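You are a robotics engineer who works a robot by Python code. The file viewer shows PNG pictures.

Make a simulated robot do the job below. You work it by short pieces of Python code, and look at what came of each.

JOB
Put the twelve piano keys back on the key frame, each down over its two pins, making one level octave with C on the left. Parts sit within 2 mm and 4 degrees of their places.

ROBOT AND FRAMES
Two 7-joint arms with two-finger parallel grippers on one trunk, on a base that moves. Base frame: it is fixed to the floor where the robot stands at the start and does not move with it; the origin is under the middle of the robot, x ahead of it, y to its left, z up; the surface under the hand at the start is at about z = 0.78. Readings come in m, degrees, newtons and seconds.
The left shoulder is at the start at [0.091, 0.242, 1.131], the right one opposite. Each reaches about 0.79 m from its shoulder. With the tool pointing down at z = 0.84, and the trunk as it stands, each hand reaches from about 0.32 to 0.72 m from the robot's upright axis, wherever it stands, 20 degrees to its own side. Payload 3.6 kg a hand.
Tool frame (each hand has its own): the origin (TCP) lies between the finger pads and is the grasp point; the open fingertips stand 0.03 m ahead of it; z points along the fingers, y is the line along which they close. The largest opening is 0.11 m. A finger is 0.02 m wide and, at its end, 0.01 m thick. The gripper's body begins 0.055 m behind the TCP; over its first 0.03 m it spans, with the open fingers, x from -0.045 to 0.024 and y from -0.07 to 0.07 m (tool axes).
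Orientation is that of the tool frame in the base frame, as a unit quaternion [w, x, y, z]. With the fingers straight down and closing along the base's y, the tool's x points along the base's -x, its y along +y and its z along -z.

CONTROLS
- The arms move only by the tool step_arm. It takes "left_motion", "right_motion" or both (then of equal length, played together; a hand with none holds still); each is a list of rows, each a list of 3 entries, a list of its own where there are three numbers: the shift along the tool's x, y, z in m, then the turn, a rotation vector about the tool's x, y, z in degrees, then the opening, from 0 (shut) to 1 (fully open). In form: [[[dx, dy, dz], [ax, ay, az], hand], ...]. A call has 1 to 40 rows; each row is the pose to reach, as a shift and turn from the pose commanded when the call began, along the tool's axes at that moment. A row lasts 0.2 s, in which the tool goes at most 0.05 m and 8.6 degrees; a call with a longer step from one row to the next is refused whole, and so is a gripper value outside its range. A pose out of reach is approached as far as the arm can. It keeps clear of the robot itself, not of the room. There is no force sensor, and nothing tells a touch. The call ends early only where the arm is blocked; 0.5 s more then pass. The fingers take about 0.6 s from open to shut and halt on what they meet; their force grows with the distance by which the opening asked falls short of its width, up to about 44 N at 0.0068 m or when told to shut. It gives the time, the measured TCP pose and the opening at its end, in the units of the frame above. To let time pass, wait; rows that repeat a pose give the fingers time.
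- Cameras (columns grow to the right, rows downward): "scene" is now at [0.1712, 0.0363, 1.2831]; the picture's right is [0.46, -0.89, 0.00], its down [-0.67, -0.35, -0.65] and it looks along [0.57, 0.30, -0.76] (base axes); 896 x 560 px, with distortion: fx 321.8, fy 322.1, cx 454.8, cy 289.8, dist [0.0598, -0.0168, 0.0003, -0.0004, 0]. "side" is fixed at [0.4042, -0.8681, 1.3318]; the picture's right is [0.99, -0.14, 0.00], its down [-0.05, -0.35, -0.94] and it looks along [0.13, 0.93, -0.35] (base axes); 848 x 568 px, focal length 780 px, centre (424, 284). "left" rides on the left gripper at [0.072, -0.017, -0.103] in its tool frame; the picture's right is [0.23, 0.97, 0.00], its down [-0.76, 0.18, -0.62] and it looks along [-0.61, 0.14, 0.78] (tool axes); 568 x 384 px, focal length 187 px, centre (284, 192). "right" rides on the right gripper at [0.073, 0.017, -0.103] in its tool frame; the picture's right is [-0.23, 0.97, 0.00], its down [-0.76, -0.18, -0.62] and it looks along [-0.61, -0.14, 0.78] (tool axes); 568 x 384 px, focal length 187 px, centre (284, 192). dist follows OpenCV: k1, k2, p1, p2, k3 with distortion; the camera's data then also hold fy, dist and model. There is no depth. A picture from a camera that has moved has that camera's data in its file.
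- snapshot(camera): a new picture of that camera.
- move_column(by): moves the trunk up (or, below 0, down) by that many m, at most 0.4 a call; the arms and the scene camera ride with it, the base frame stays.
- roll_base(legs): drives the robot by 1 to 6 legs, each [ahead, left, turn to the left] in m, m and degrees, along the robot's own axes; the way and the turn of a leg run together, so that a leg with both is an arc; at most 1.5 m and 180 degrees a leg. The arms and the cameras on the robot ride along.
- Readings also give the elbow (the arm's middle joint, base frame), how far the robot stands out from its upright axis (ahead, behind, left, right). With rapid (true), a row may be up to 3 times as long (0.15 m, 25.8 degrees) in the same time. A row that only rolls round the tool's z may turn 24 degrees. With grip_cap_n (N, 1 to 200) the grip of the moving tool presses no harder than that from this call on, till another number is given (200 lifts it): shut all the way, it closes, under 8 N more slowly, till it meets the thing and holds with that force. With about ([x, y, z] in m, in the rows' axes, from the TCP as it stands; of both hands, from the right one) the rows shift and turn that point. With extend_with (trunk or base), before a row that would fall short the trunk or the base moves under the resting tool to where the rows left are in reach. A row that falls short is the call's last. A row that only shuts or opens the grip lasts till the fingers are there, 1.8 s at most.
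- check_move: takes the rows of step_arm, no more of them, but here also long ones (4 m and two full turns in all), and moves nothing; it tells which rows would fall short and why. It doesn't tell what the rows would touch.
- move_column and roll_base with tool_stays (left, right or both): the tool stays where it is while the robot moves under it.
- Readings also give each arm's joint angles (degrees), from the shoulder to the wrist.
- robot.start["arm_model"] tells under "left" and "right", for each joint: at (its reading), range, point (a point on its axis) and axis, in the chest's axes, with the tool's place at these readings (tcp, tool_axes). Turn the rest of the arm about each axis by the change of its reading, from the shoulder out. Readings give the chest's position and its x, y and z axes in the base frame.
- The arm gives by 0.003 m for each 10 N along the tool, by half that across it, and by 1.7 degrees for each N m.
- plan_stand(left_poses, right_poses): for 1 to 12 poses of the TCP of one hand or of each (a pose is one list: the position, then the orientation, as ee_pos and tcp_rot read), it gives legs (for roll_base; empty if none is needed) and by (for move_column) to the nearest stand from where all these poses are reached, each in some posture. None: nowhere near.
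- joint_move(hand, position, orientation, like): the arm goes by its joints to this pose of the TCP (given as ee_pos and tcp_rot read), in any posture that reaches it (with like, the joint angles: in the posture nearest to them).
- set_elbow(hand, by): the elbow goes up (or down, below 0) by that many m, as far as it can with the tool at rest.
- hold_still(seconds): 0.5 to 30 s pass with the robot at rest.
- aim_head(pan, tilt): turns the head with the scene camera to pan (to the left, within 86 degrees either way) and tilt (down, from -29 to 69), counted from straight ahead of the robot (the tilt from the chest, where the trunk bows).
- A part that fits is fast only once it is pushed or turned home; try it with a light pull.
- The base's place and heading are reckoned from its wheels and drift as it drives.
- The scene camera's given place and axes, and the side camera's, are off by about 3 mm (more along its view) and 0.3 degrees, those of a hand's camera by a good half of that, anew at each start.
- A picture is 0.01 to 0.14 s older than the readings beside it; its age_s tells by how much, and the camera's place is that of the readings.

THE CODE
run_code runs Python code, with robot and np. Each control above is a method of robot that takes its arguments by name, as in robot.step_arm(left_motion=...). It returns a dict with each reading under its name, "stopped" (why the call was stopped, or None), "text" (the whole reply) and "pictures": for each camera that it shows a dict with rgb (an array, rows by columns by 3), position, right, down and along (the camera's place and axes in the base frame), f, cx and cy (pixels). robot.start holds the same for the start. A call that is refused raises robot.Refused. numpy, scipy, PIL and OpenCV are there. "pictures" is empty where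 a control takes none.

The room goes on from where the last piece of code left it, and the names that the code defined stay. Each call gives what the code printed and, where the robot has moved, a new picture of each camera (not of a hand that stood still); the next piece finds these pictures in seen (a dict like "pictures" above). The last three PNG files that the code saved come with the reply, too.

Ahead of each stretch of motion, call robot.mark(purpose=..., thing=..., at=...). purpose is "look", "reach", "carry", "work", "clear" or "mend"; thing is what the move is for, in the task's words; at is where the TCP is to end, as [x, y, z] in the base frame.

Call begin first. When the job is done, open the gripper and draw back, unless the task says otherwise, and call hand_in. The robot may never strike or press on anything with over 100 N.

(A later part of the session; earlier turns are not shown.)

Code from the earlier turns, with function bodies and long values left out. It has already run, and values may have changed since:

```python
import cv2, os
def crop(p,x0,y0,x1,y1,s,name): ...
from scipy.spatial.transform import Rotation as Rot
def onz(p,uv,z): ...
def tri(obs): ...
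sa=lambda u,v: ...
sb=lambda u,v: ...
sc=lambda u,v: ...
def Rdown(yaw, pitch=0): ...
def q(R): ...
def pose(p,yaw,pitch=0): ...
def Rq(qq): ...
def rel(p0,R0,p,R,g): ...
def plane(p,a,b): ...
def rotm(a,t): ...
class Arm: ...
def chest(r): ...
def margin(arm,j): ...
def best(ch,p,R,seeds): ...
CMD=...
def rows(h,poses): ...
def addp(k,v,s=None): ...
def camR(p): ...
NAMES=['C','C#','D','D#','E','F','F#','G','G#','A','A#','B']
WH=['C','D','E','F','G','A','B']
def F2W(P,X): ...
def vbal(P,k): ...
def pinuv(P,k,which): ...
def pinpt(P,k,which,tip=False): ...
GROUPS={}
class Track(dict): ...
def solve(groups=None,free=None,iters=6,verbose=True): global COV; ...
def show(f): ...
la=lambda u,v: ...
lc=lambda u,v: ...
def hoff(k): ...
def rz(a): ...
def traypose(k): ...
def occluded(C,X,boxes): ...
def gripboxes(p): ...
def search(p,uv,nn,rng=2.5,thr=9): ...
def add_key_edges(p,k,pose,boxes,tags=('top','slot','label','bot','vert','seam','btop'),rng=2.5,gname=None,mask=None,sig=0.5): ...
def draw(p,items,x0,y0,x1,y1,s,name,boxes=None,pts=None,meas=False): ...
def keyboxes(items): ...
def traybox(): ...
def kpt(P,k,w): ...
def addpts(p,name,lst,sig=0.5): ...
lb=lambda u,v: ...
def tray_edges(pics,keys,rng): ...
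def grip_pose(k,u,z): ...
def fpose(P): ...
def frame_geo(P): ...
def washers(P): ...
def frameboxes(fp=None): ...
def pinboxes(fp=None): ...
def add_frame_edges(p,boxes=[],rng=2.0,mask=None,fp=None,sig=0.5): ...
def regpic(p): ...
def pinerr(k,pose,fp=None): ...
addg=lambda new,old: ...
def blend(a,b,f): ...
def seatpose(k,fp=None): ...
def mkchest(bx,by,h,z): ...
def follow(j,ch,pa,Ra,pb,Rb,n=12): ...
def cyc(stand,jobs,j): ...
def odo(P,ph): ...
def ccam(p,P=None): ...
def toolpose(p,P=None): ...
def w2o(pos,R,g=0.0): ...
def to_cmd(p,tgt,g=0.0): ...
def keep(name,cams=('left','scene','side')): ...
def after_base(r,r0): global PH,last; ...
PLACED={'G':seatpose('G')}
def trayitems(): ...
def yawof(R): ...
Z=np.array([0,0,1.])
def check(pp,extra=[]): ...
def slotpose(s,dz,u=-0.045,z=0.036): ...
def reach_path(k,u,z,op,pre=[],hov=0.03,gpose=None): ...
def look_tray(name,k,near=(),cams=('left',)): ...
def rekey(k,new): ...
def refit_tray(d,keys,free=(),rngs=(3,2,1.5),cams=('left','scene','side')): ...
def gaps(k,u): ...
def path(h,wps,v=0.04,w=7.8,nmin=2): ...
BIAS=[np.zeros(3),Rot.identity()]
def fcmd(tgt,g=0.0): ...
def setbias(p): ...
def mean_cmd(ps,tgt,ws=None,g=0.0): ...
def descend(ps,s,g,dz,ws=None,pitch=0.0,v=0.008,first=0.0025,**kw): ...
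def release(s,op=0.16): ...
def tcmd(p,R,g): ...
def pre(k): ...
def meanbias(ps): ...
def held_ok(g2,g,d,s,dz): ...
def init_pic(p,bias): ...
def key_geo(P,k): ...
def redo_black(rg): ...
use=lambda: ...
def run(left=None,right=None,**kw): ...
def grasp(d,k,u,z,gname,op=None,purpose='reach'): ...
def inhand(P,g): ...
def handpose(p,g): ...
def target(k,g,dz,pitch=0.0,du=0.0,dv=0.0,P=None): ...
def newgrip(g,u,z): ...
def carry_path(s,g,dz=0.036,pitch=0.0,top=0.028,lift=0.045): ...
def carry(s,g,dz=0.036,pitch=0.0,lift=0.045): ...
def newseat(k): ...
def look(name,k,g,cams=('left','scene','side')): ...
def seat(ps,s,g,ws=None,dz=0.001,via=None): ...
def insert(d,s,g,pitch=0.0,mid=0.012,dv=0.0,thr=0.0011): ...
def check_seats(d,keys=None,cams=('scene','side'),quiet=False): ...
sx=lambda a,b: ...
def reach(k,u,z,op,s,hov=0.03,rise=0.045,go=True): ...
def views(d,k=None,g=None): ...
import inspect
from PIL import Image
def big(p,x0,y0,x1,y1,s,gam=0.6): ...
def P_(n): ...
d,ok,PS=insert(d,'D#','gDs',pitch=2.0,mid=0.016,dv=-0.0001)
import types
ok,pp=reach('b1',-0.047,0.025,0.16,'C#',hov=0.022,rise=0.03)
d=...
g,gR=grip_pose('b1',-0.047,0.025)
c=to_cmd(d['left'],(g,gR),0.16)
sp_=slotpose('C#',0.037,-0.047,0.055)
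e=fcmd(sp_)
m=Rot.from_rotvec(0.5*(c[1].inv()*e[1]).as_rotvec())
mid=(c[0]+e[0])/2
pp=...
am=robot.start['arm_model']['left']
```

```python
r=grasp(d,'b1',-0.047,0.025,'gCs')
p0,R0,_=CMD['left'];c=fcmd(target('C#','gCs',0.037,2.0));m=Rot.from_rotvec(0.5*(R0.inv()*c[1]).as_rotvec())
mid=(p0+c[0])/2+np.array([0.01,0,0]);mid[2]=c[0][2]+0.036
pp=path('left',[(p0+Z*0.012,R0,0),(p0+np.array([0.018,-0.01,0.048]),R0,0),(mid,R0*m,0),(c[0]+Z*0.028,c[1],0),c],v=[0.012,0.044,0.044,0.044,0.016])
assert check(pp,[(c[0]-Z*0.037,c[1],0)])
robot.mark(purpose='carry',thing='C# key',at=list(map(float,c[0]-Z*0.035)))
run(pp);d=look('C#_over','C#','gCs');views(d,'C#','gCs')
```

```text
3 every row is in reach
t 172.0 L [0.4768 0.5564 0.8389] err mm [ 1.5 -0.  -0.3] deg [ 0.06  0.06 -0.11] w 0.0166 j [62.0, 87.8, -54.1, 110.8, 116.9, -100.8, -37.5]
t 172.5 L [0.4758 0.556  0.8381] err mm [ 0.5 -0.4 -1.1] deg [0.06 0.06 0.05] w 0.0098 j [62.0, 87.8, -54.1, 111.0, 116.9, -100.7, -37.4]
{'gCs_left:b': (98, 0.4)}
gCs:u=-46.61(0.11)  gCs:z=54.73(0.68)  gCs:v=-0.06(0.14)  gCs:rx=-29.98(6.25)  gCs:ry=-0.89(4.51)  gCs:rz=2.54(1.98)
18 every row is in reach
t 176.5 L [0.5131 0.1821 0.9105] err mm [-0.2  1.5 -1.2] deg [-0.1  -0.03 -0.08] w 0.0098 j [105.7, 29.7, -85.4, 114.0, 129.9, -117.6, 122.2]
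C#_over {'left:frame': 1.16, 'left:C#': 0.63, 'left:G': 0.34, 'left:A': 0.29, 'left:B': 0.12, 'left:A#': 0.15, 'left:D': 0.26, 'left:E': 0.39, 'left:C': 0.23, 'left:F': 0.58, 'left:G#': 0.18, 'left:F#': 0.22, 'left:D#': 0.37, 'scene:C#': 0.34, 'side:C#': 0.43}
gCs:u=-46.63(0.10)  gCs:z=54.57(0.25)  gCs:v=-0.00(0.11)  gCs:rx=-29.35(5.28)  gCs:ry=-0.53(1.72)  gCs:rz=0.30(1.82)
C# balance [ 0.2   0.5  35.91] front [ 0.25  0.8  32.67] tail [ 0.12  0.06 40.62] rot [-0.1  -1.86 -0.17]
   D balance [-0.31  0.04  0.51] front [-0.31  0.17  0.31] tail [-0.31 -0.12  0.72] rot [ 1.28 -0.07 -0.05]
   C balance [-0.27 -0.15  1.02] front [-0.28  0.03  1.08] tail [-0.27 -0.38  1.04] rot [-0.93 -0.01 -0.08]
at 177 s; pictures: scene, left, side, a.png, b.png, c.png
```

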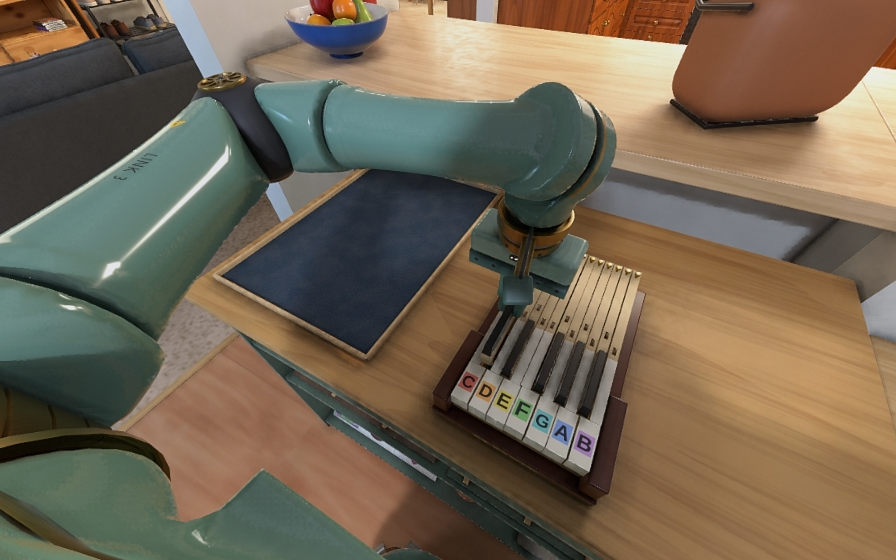

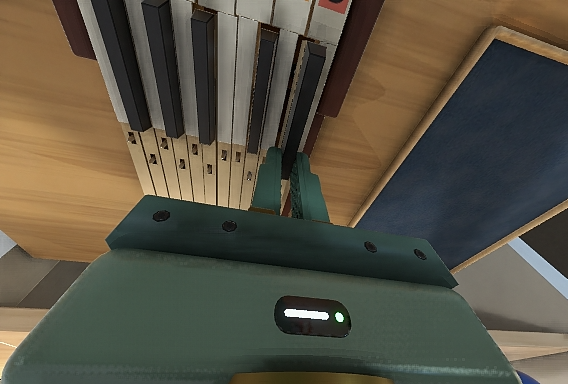

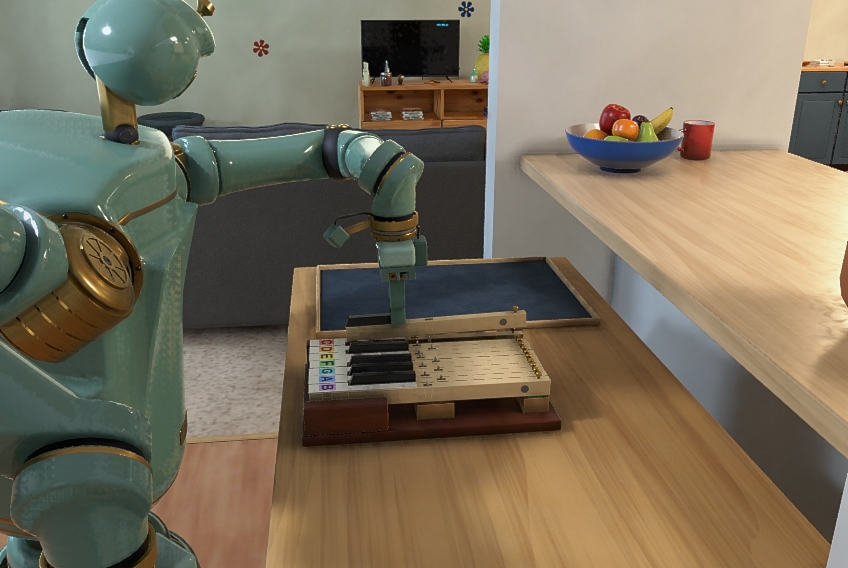

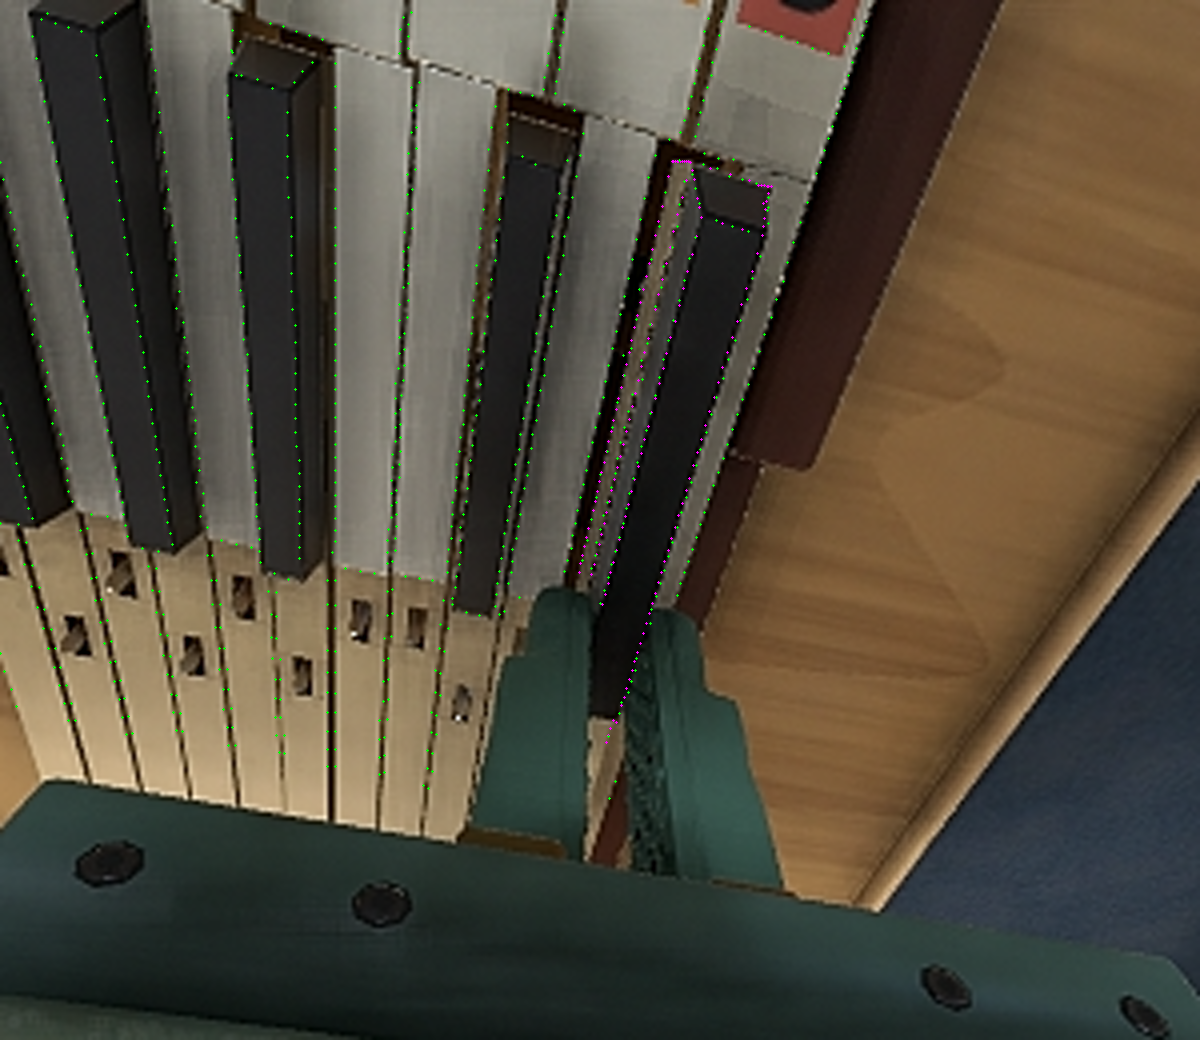

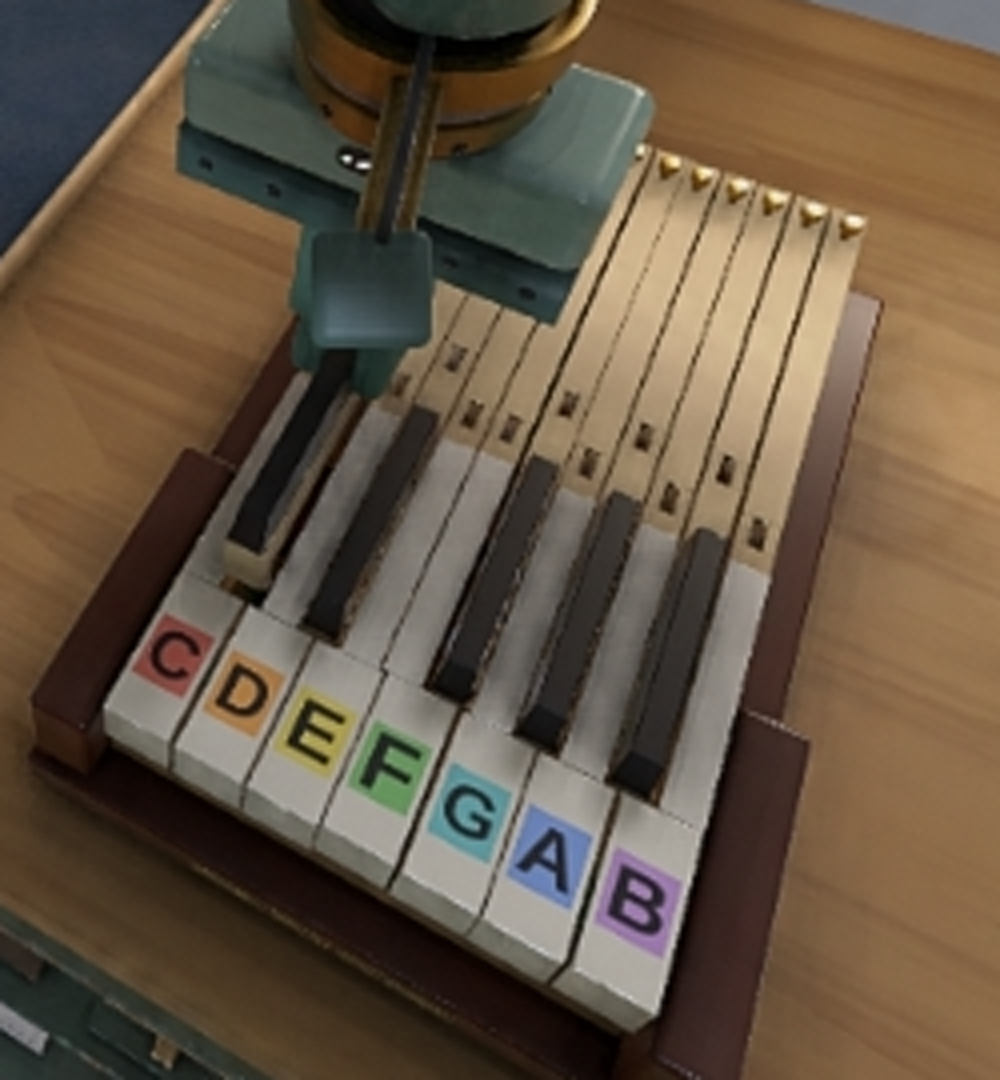

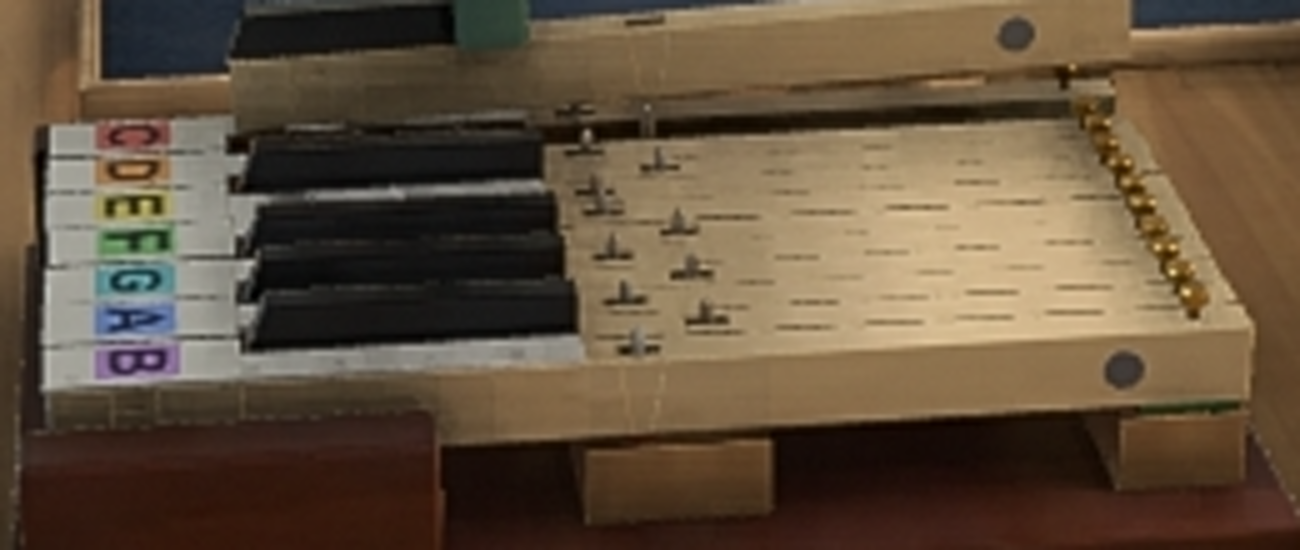

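```python
d,ok,PS=insert(d,'C#','gCs',pitch=2.0,mid=0.016,dv=0.0)
if ok:
    d,ok=seat(PS,'C#','gCs',ws=[0.4,0.6],dz=0.0030,via=(0.008,1.5))
views(d,'C#','gCs')
```

```text
C# balance [ 0.2   0.5  35.91] front [ 0.25  0.8  32.67] tail [ 0.12  0.06 40.62] rot [-0.1  -1.86 -0.17]
t 177.9 L [0.5136 0.181  0.8904] err mm [ 0.6  0.9 -0.9] deg [-0.14  0.07 -0.24] w 0.0098 j [101.6, 29.6, -85.0, 114.1, 126.0, -117.5, 122.1]
numpy/_core/fromnumeric.py:3860: RuntimeWarning: Mean of empty slice.
  return _methods._mean(a, axis=axis, dtype=dtype,
numpy/_core/_methods.py:144: RuntimeWarning: invalid value encountered in scalar divide
  ret = ret.dtype.type(ret / rcount)
C#_mid {'left:frame': nan, 'left:C#': 0.62, 'left:G': 0.29, 'left:A': 0.29, 'left:B': 0.1, 'left:A#': 0.19, 'left:D': 0.36, 'left:E': 0.32, 'left:C': 0.21, 'left:F': 0.34, 'left:G#': 0.16, 'left:F#': 0.17, 'left:D#': 0.45, 'scene:C#': 0.43, 'side:C#': 0.38}
gCs2:u=-46.58(0.10)  gCs2:z=54.27(0.24)  gCs2:v=0.10(0.11)  gCs2:rx=-38.90(5.59)  gCs2:ry=-0.24(1.81)  gCs2:rz=0.97(1.82)
C# balance [-0.08 -0.75 15.72] front [-0.03 -0.52 12.53] tail [-0.15 -1.08 20.35] rot [-0.7  -1.83 -0.14]
   D balance [-0.41 -0.15  0.39] front [-0.41  0.18  0.25] tail [-0.41 -0.57  0.54] rot [ 1.4  -0.05 -0.14]
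   C balance [-0.24 -0.12  0.75] front [-0.24  0.07  0.87] tail [-0.24 -0.36  0.67] rot [-0.76  0.03 -0.08]
on pin True
t 178.9 L [0.5162 0.1803 0.8784] err mm [ 1.4  0.1 -2. ] deg [-0.16  0.13 -0.08] w 0.0098 j [100.4, 29.1, -85.5, 112.2, 126.2, -117.2, 120.9]
C#_seat {'left:frame': nan, 'left:C#': 0.55, 'left:G': 0.26, 'left:A': 0.24, 'left:B': 0.11, 'left:A#': 0.24, 'left:D': 0.38, 'left:E': 0.31, 'left:C': 0.15, 'left:F': 0.28, 'left:G#': 0.16, 'left:F#': 0.2, 'left:D#': 0.41, 'scene:C#': 0.84, 'side:C#': 0.48}
gCs3:u=-46.60(0.10)  gCs3:z=54.05(0.25)  gCs3:v=0.13(0.11)  gCs3:rx=-6.25(5.82)  gCs3:ry=-4.16(1.98)  gCs3:rz=-1.00(1.91)
C# balance [-0.02  0.41  4.49] front [-0.02  0.33  4.37] tail [-0.02  0.53  4.67] rot [ 1.33 -0.07  0.05]
   D balance [-0.45 -0.11  0.48] front [-0.45  0.06  0.31] tail [-0.45 -0.31  0.65] rot [ 1.25 -0.06 -0.07]
   C balance [-0.19  0.04  0.8 ] front [-0.2   0.29  0.69] tail [-0.19 -0.28  0.96] rot [-0.25 -0.06 -0.11]
seated True
at 179 s; pictures: scene, left, side, a.png, b.png, c.png
```

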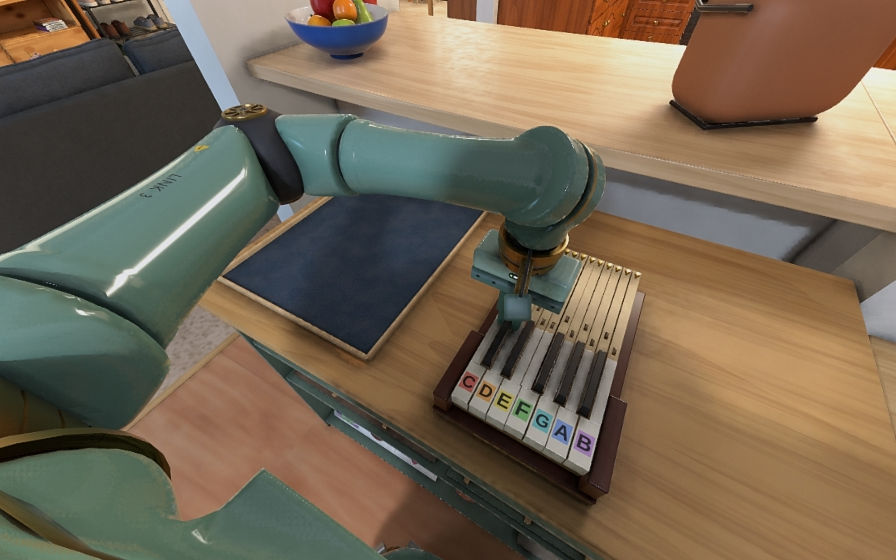

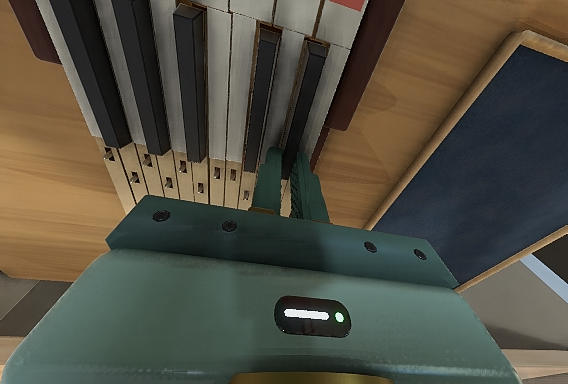

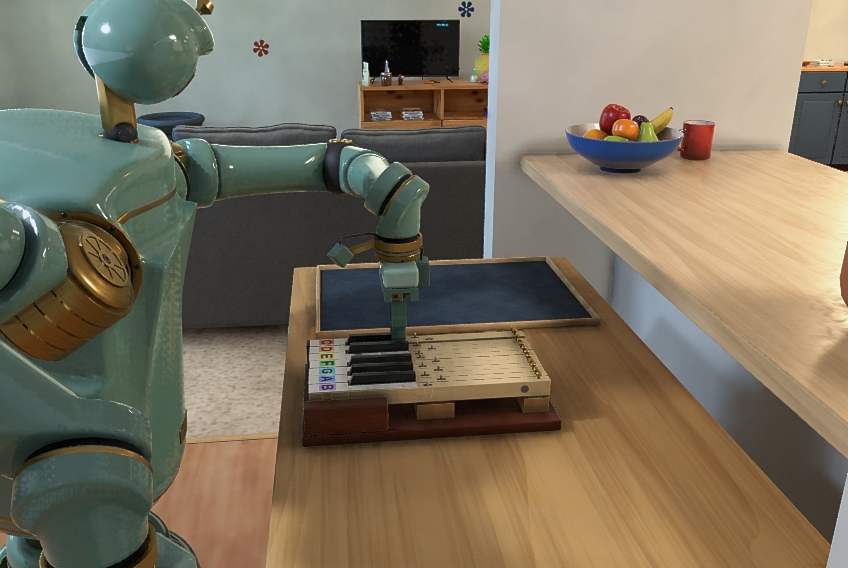

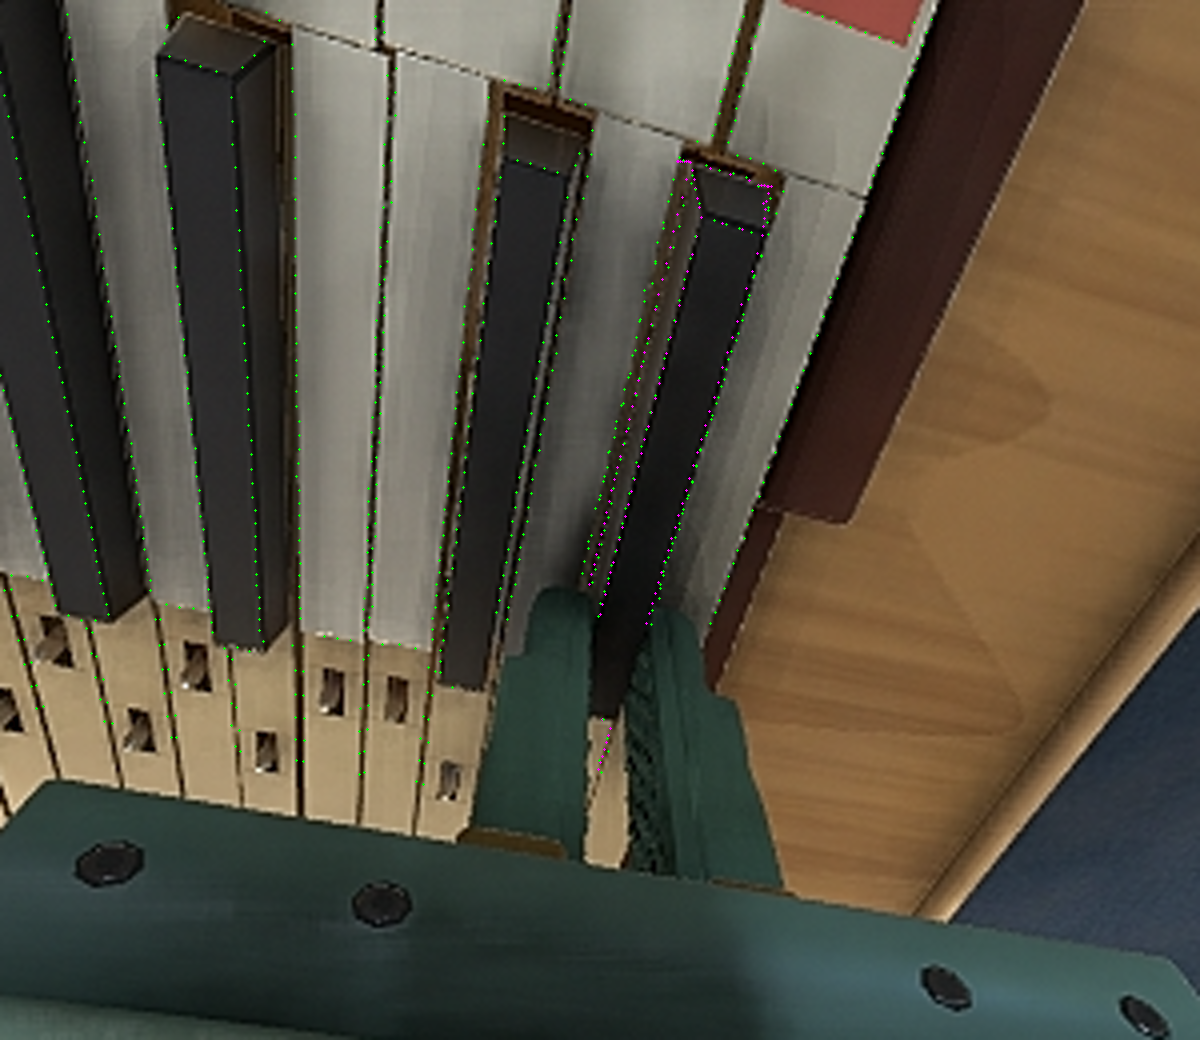

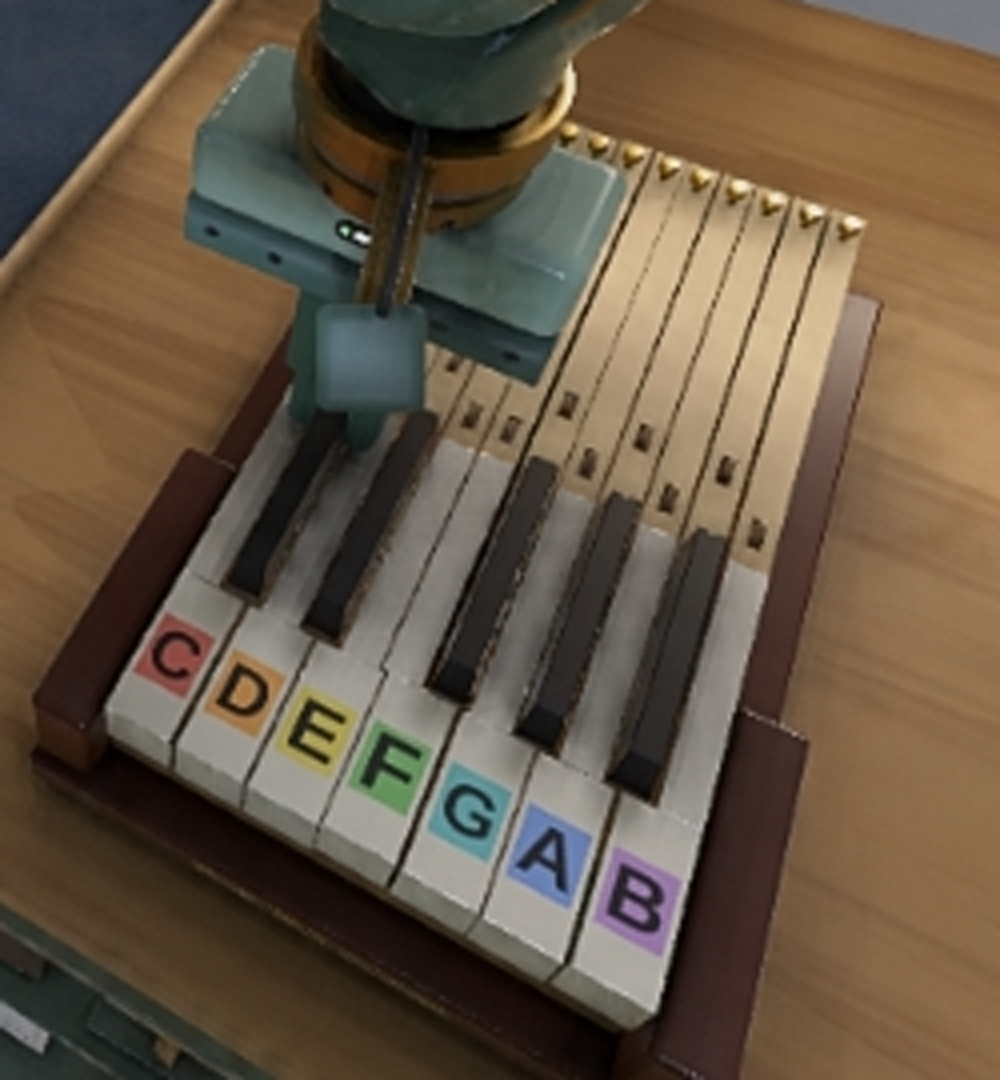

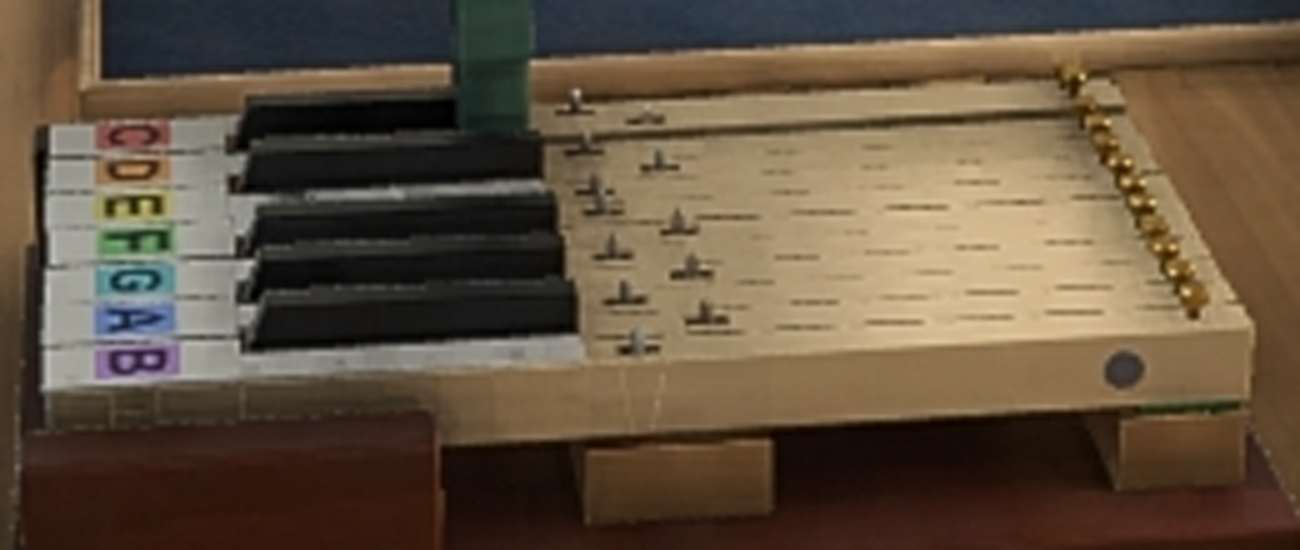

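```python
release('C#',0.14)
p0,R0,g0=CMD['left'];pe=p0+np.array([-0.01,0.10,0.10])
pp=path('left',[(p0+Z*0.03,R0,g0),(pe,R0,1.0)],v=[0.028,0.04])
assert check(pp)
robot.mark(purpose='clear',thing='piano keys',at=list(map(float,pe)))
run(pp)
d=keep('final')
check_seats(d)
views(d)
crop(d['left'],20,0,330,260,4,'a.png')
```

```text
t 179.7 L [0.5158 0.1806 0.8784] err mm [ 1.   0.4 -2. ] deg [-0.16  0.13  0.03] w 0.0159 j [100.5, 29.2, -85.6, 112.3, 126.2, -117.2, 121.0]
6 every row is in reach
t 181.4 L [0.5036 0.2818 0.9803] err mm [-1.2  1.6 -0.1] deg [-0.16  0.01 -0.2 ] w 0.1102 j [115.9, 47.2, -83.8, 118.7, 146.6, -125.0, 115.3]
G balance [-0.    0.06  0.37] front [-0.    0.2   0.21] tail [-0.   -0.12  0.46] rot [ 1.49 -0.03 -0.06]
A balance [-0.43  0.1   0.36] front [-0.42  0.51  0.39] tail [-0.43 -0.4   0.35] rot [ 1.13  0.   -0.17]
B balance [-0.26 -0.74  1.07] front [-0.24 -0.24  1.12] tail [-0.26 -1.36  1.04] rot [ 0.23  0.01 -0.22]
A# balance [-0.32  0.17  0.77] front [-0.32  0.8   1.09] tail [-0.33 -0.75  0.31] rot [ 1.7   0.18 -0.37]
D balance [-0.32 -0.19  0.23] front [-0.32  0.16  0.15] tail [-0.32 -0.63  0.31] rot [ 0.92 -0.03 -0.15]
E balance [-0.47  0.15  0.34] front [-0.46  0.46  0.37] tail [-0.47 -0.24  0.34] rot [ 0.7  -0.   -0.13]
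C balance [-0.24  0.14  0.83] front [-0.25  0.38  0.83] tail [-0.24 -0.15  0.85] rot [-0.15 -0.01 -0.1 ]
F balance [0.27 0.1  0.35] front [0.25 0.54 0.31] tail [ 0.27 -0.43  0.22] rot [ 1.12  0.04 -0.19]
G# balance [-0.42 -0.35  0.84] front [-0.42 -0.06  1.19] tail [-0.43 -0.76  0.32] rot [ 0.4   0.2  -0.16]
F# balance [ 0.01 -0.73  0.73] front [ 0.01 -0.41  0.98] tail [ 0.01 -1.19  0.37] rot [ 0.07  0.14 -0.18]
D# balance [ 0.29 -0.31  0.84] front [0.3  1.21 1.05] tail [ 0.27 -2.51  0.53] rot [ 0.15  0.12 -0.87]
C# balance [-0.3  -0.38  0.64] front [-0.3  -0.38  0.91] tail [-0.3  -0.37  0.25] rot [-0.33  0.15  0.  ]
at 181 s; pictures: scene, left, side, b.png, c.png, a.png
```

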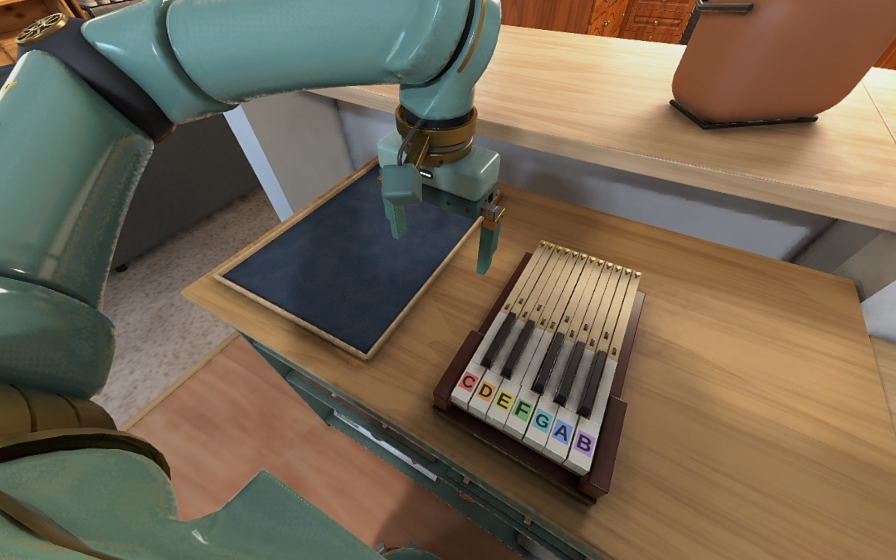

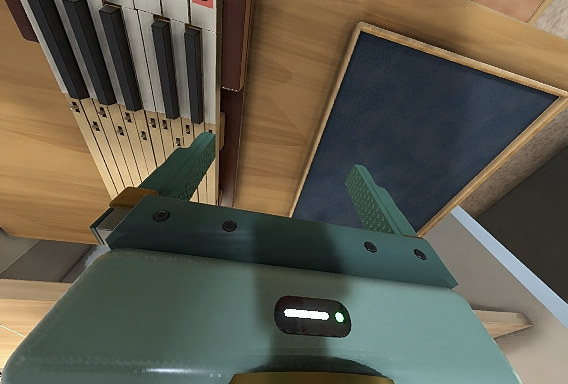

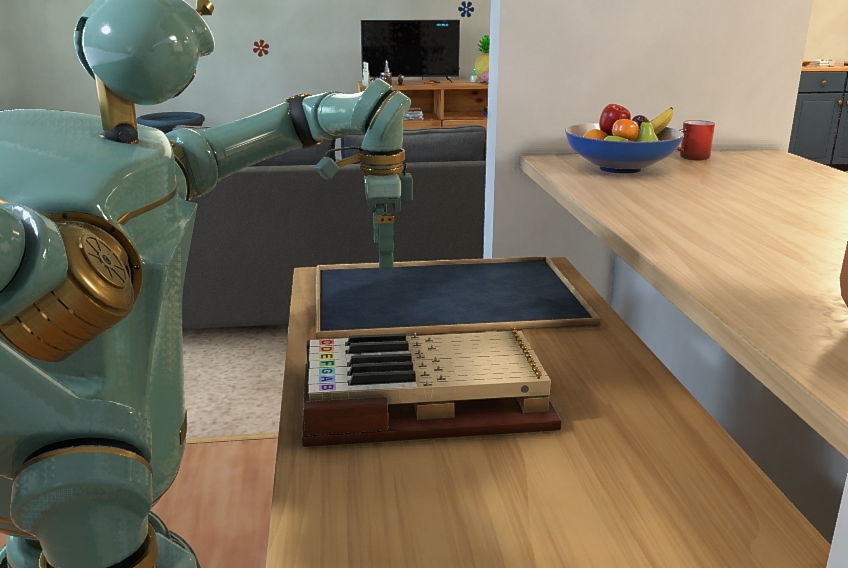

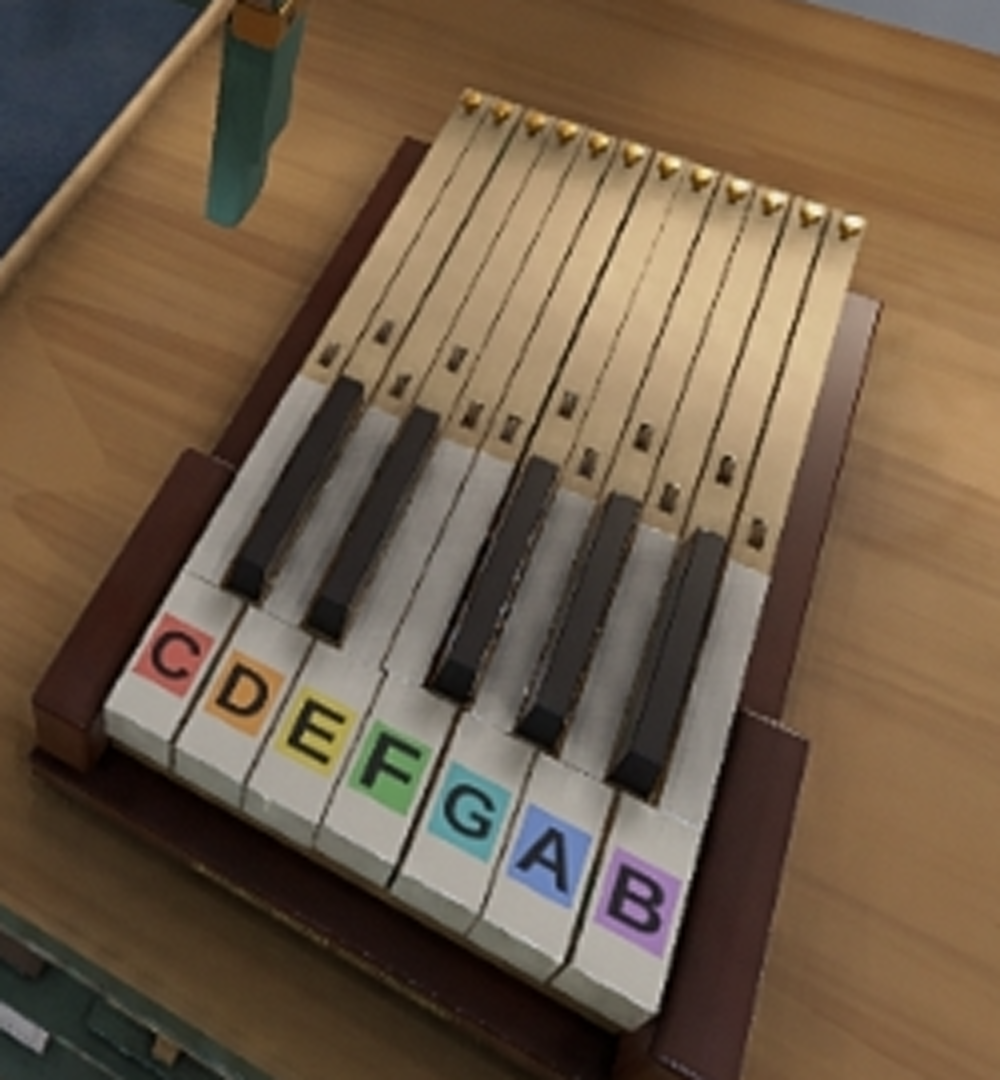

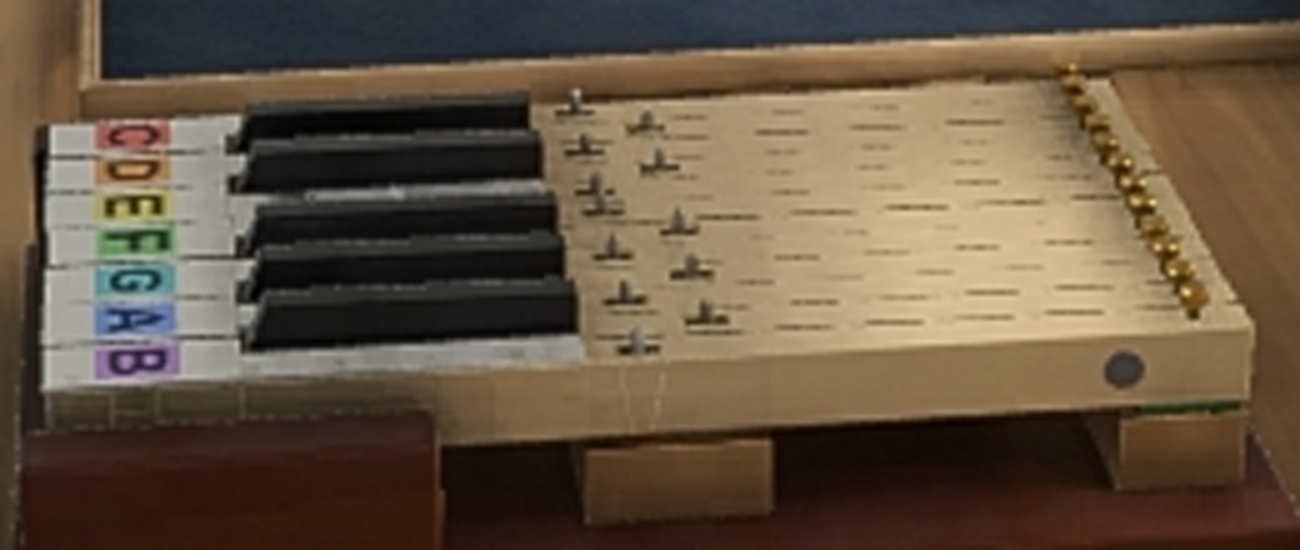

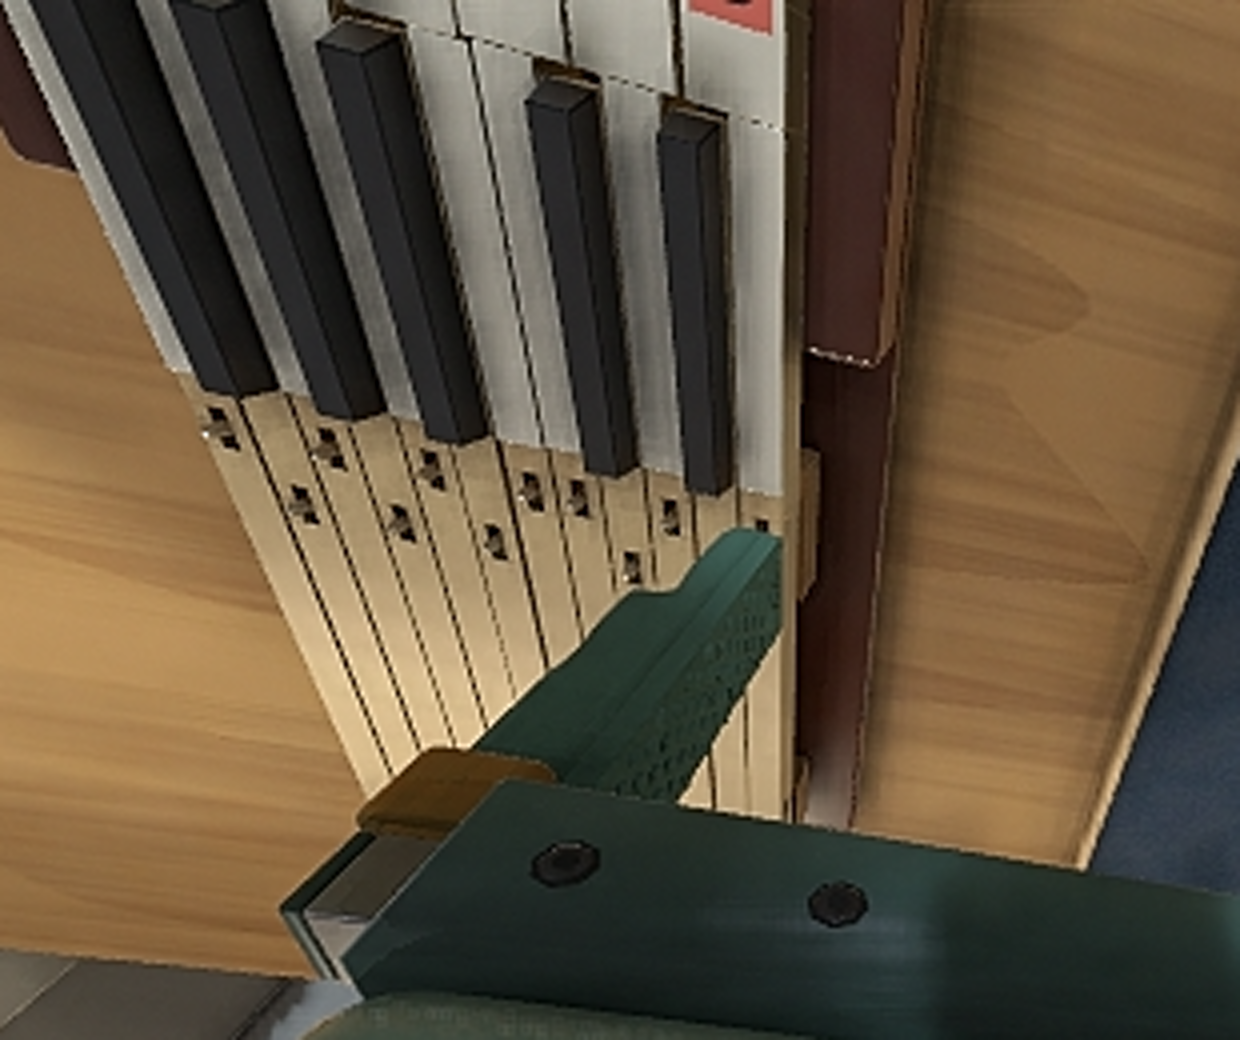

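```python
for k in PLACED:
    for s,(m,sg) in dict(u=(0,0.002),v=(0,0.002),z=(0.0007,0.002),rx=(0,0.03),ry=(0,0.02),rz=(0,0.004)).items(): addp('s'+k+':'+s,m,sg)
init_pic(d['left'],BIAS[0])
cams=('left','scene','side')
for it,rg in enumerate((2.5,2,1.5,1.2)):
    kb=keyboxes(PLACED.items())
    for c in cams:
        add_frame_edges(d[c],kb,rg)
        for kk,sp_ in PLACED.items(): add_key_edges(d[c],kk,sp_,kb+frameboxes(),rng=rg,tags=('label','btop','slot','top') if kk in WH else('btop','slot'))
    solve([n for n in GROUPS if n.startswith('final_')],free=lambda n:n.startswith('final_') or(it>0 and n.split(':')[0] in['s'+k for k in PLACED]),iters=2,verbose=False)
for k in NAMES: pinerr(k,PLACED[k])
# tail screws in the scene picture
im=d['scene']['rgb'].astype(float);x0,y0,x1,y1=535,232,648,284
sub=im[y0:y1,x0:x1];Image.fromarray(cv2.resize(sub.astype(np.uint8),None,fx=12,fy=12,interpolation=cv2.INTER_CUBIC)).save('a.png')
crop(d['side'],495,320,560,400,14,'b.png')
crop(d['scene'],445,360,605,485,8,'c.png')
```

```text
C balance [-0.27  0.86  0.53] front [-0.28  1.17  0.1 ] tail [-0.27  0.49  0.82] rot [ 2.42 -0.1  -0.13]
C# balance [-1.06 -0.44  1.02] front [-1.05 -0.63  1.93] tail [-1.06 -0.16 -0.3 ] rot [-0.15  0.52  0.11]
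D balance [-0.59 -0.48  0.31] front [-0.59 -0.37  0.39] tail [-0.59 -0.61  0.18] rot [ 0.76  0.04 -0.05]
D# balance [-0.44 -0.41  1.4 ] front [-0.44 -0.46  1.89] tail [-0.44 -0.33  0.68] rot [0.16 0.28 0.03]
E balance [-0.72  0.66  0.39] front [-0.72  0.7   0.62] tail [-0.72  0.59  0.28] rot [ 2.65  0.04 -0.02]
F balance [0.37 0.84 0.3 ] front [0.35 1.14 0.07] tail [0.37 0.48 0.08] rot [ 3.33  0.07 -0.13]
F# balance [-0.35 -0.87  1.19] front [-0.35 -0.84  1.6 ] tail [-0.36 -0.92  0.58] rot [-0.43  0.24 -0.02]
G balance [-0.2   0.5   0.53] front [-0.2   0.12  0.59] tail [-0.21  0.98  0.31] rot [2.37 0.08 0.16]
G# balance [-0.94  0.12  1.15] front [-0.94  0.27  1.8 ] tail [-0.95 -0.1   0.2 ] rot [-0.19  0.37 -0.09]
A balance [-0.59  0.5   0.48] front [-0.59  0.74  0.61] tail [-0.59  0.19  0.36] rot [ 2.52  0.04 -0.11]
A# balance [-0.65  0.33  1.19] front [-0.65  0.54  1.81] tail [-0.65  0.04  0.28] rot [-0.16  0.36 -0.12]
B balance [-0.28 -0.53  0.94] front [-0.27 -0.15  1.04] tail [-0.28 -1.    0.92] rot [ 0.8   0.01 -0.16]
at 181 s; pictures: a.png, b.png, c.png
```

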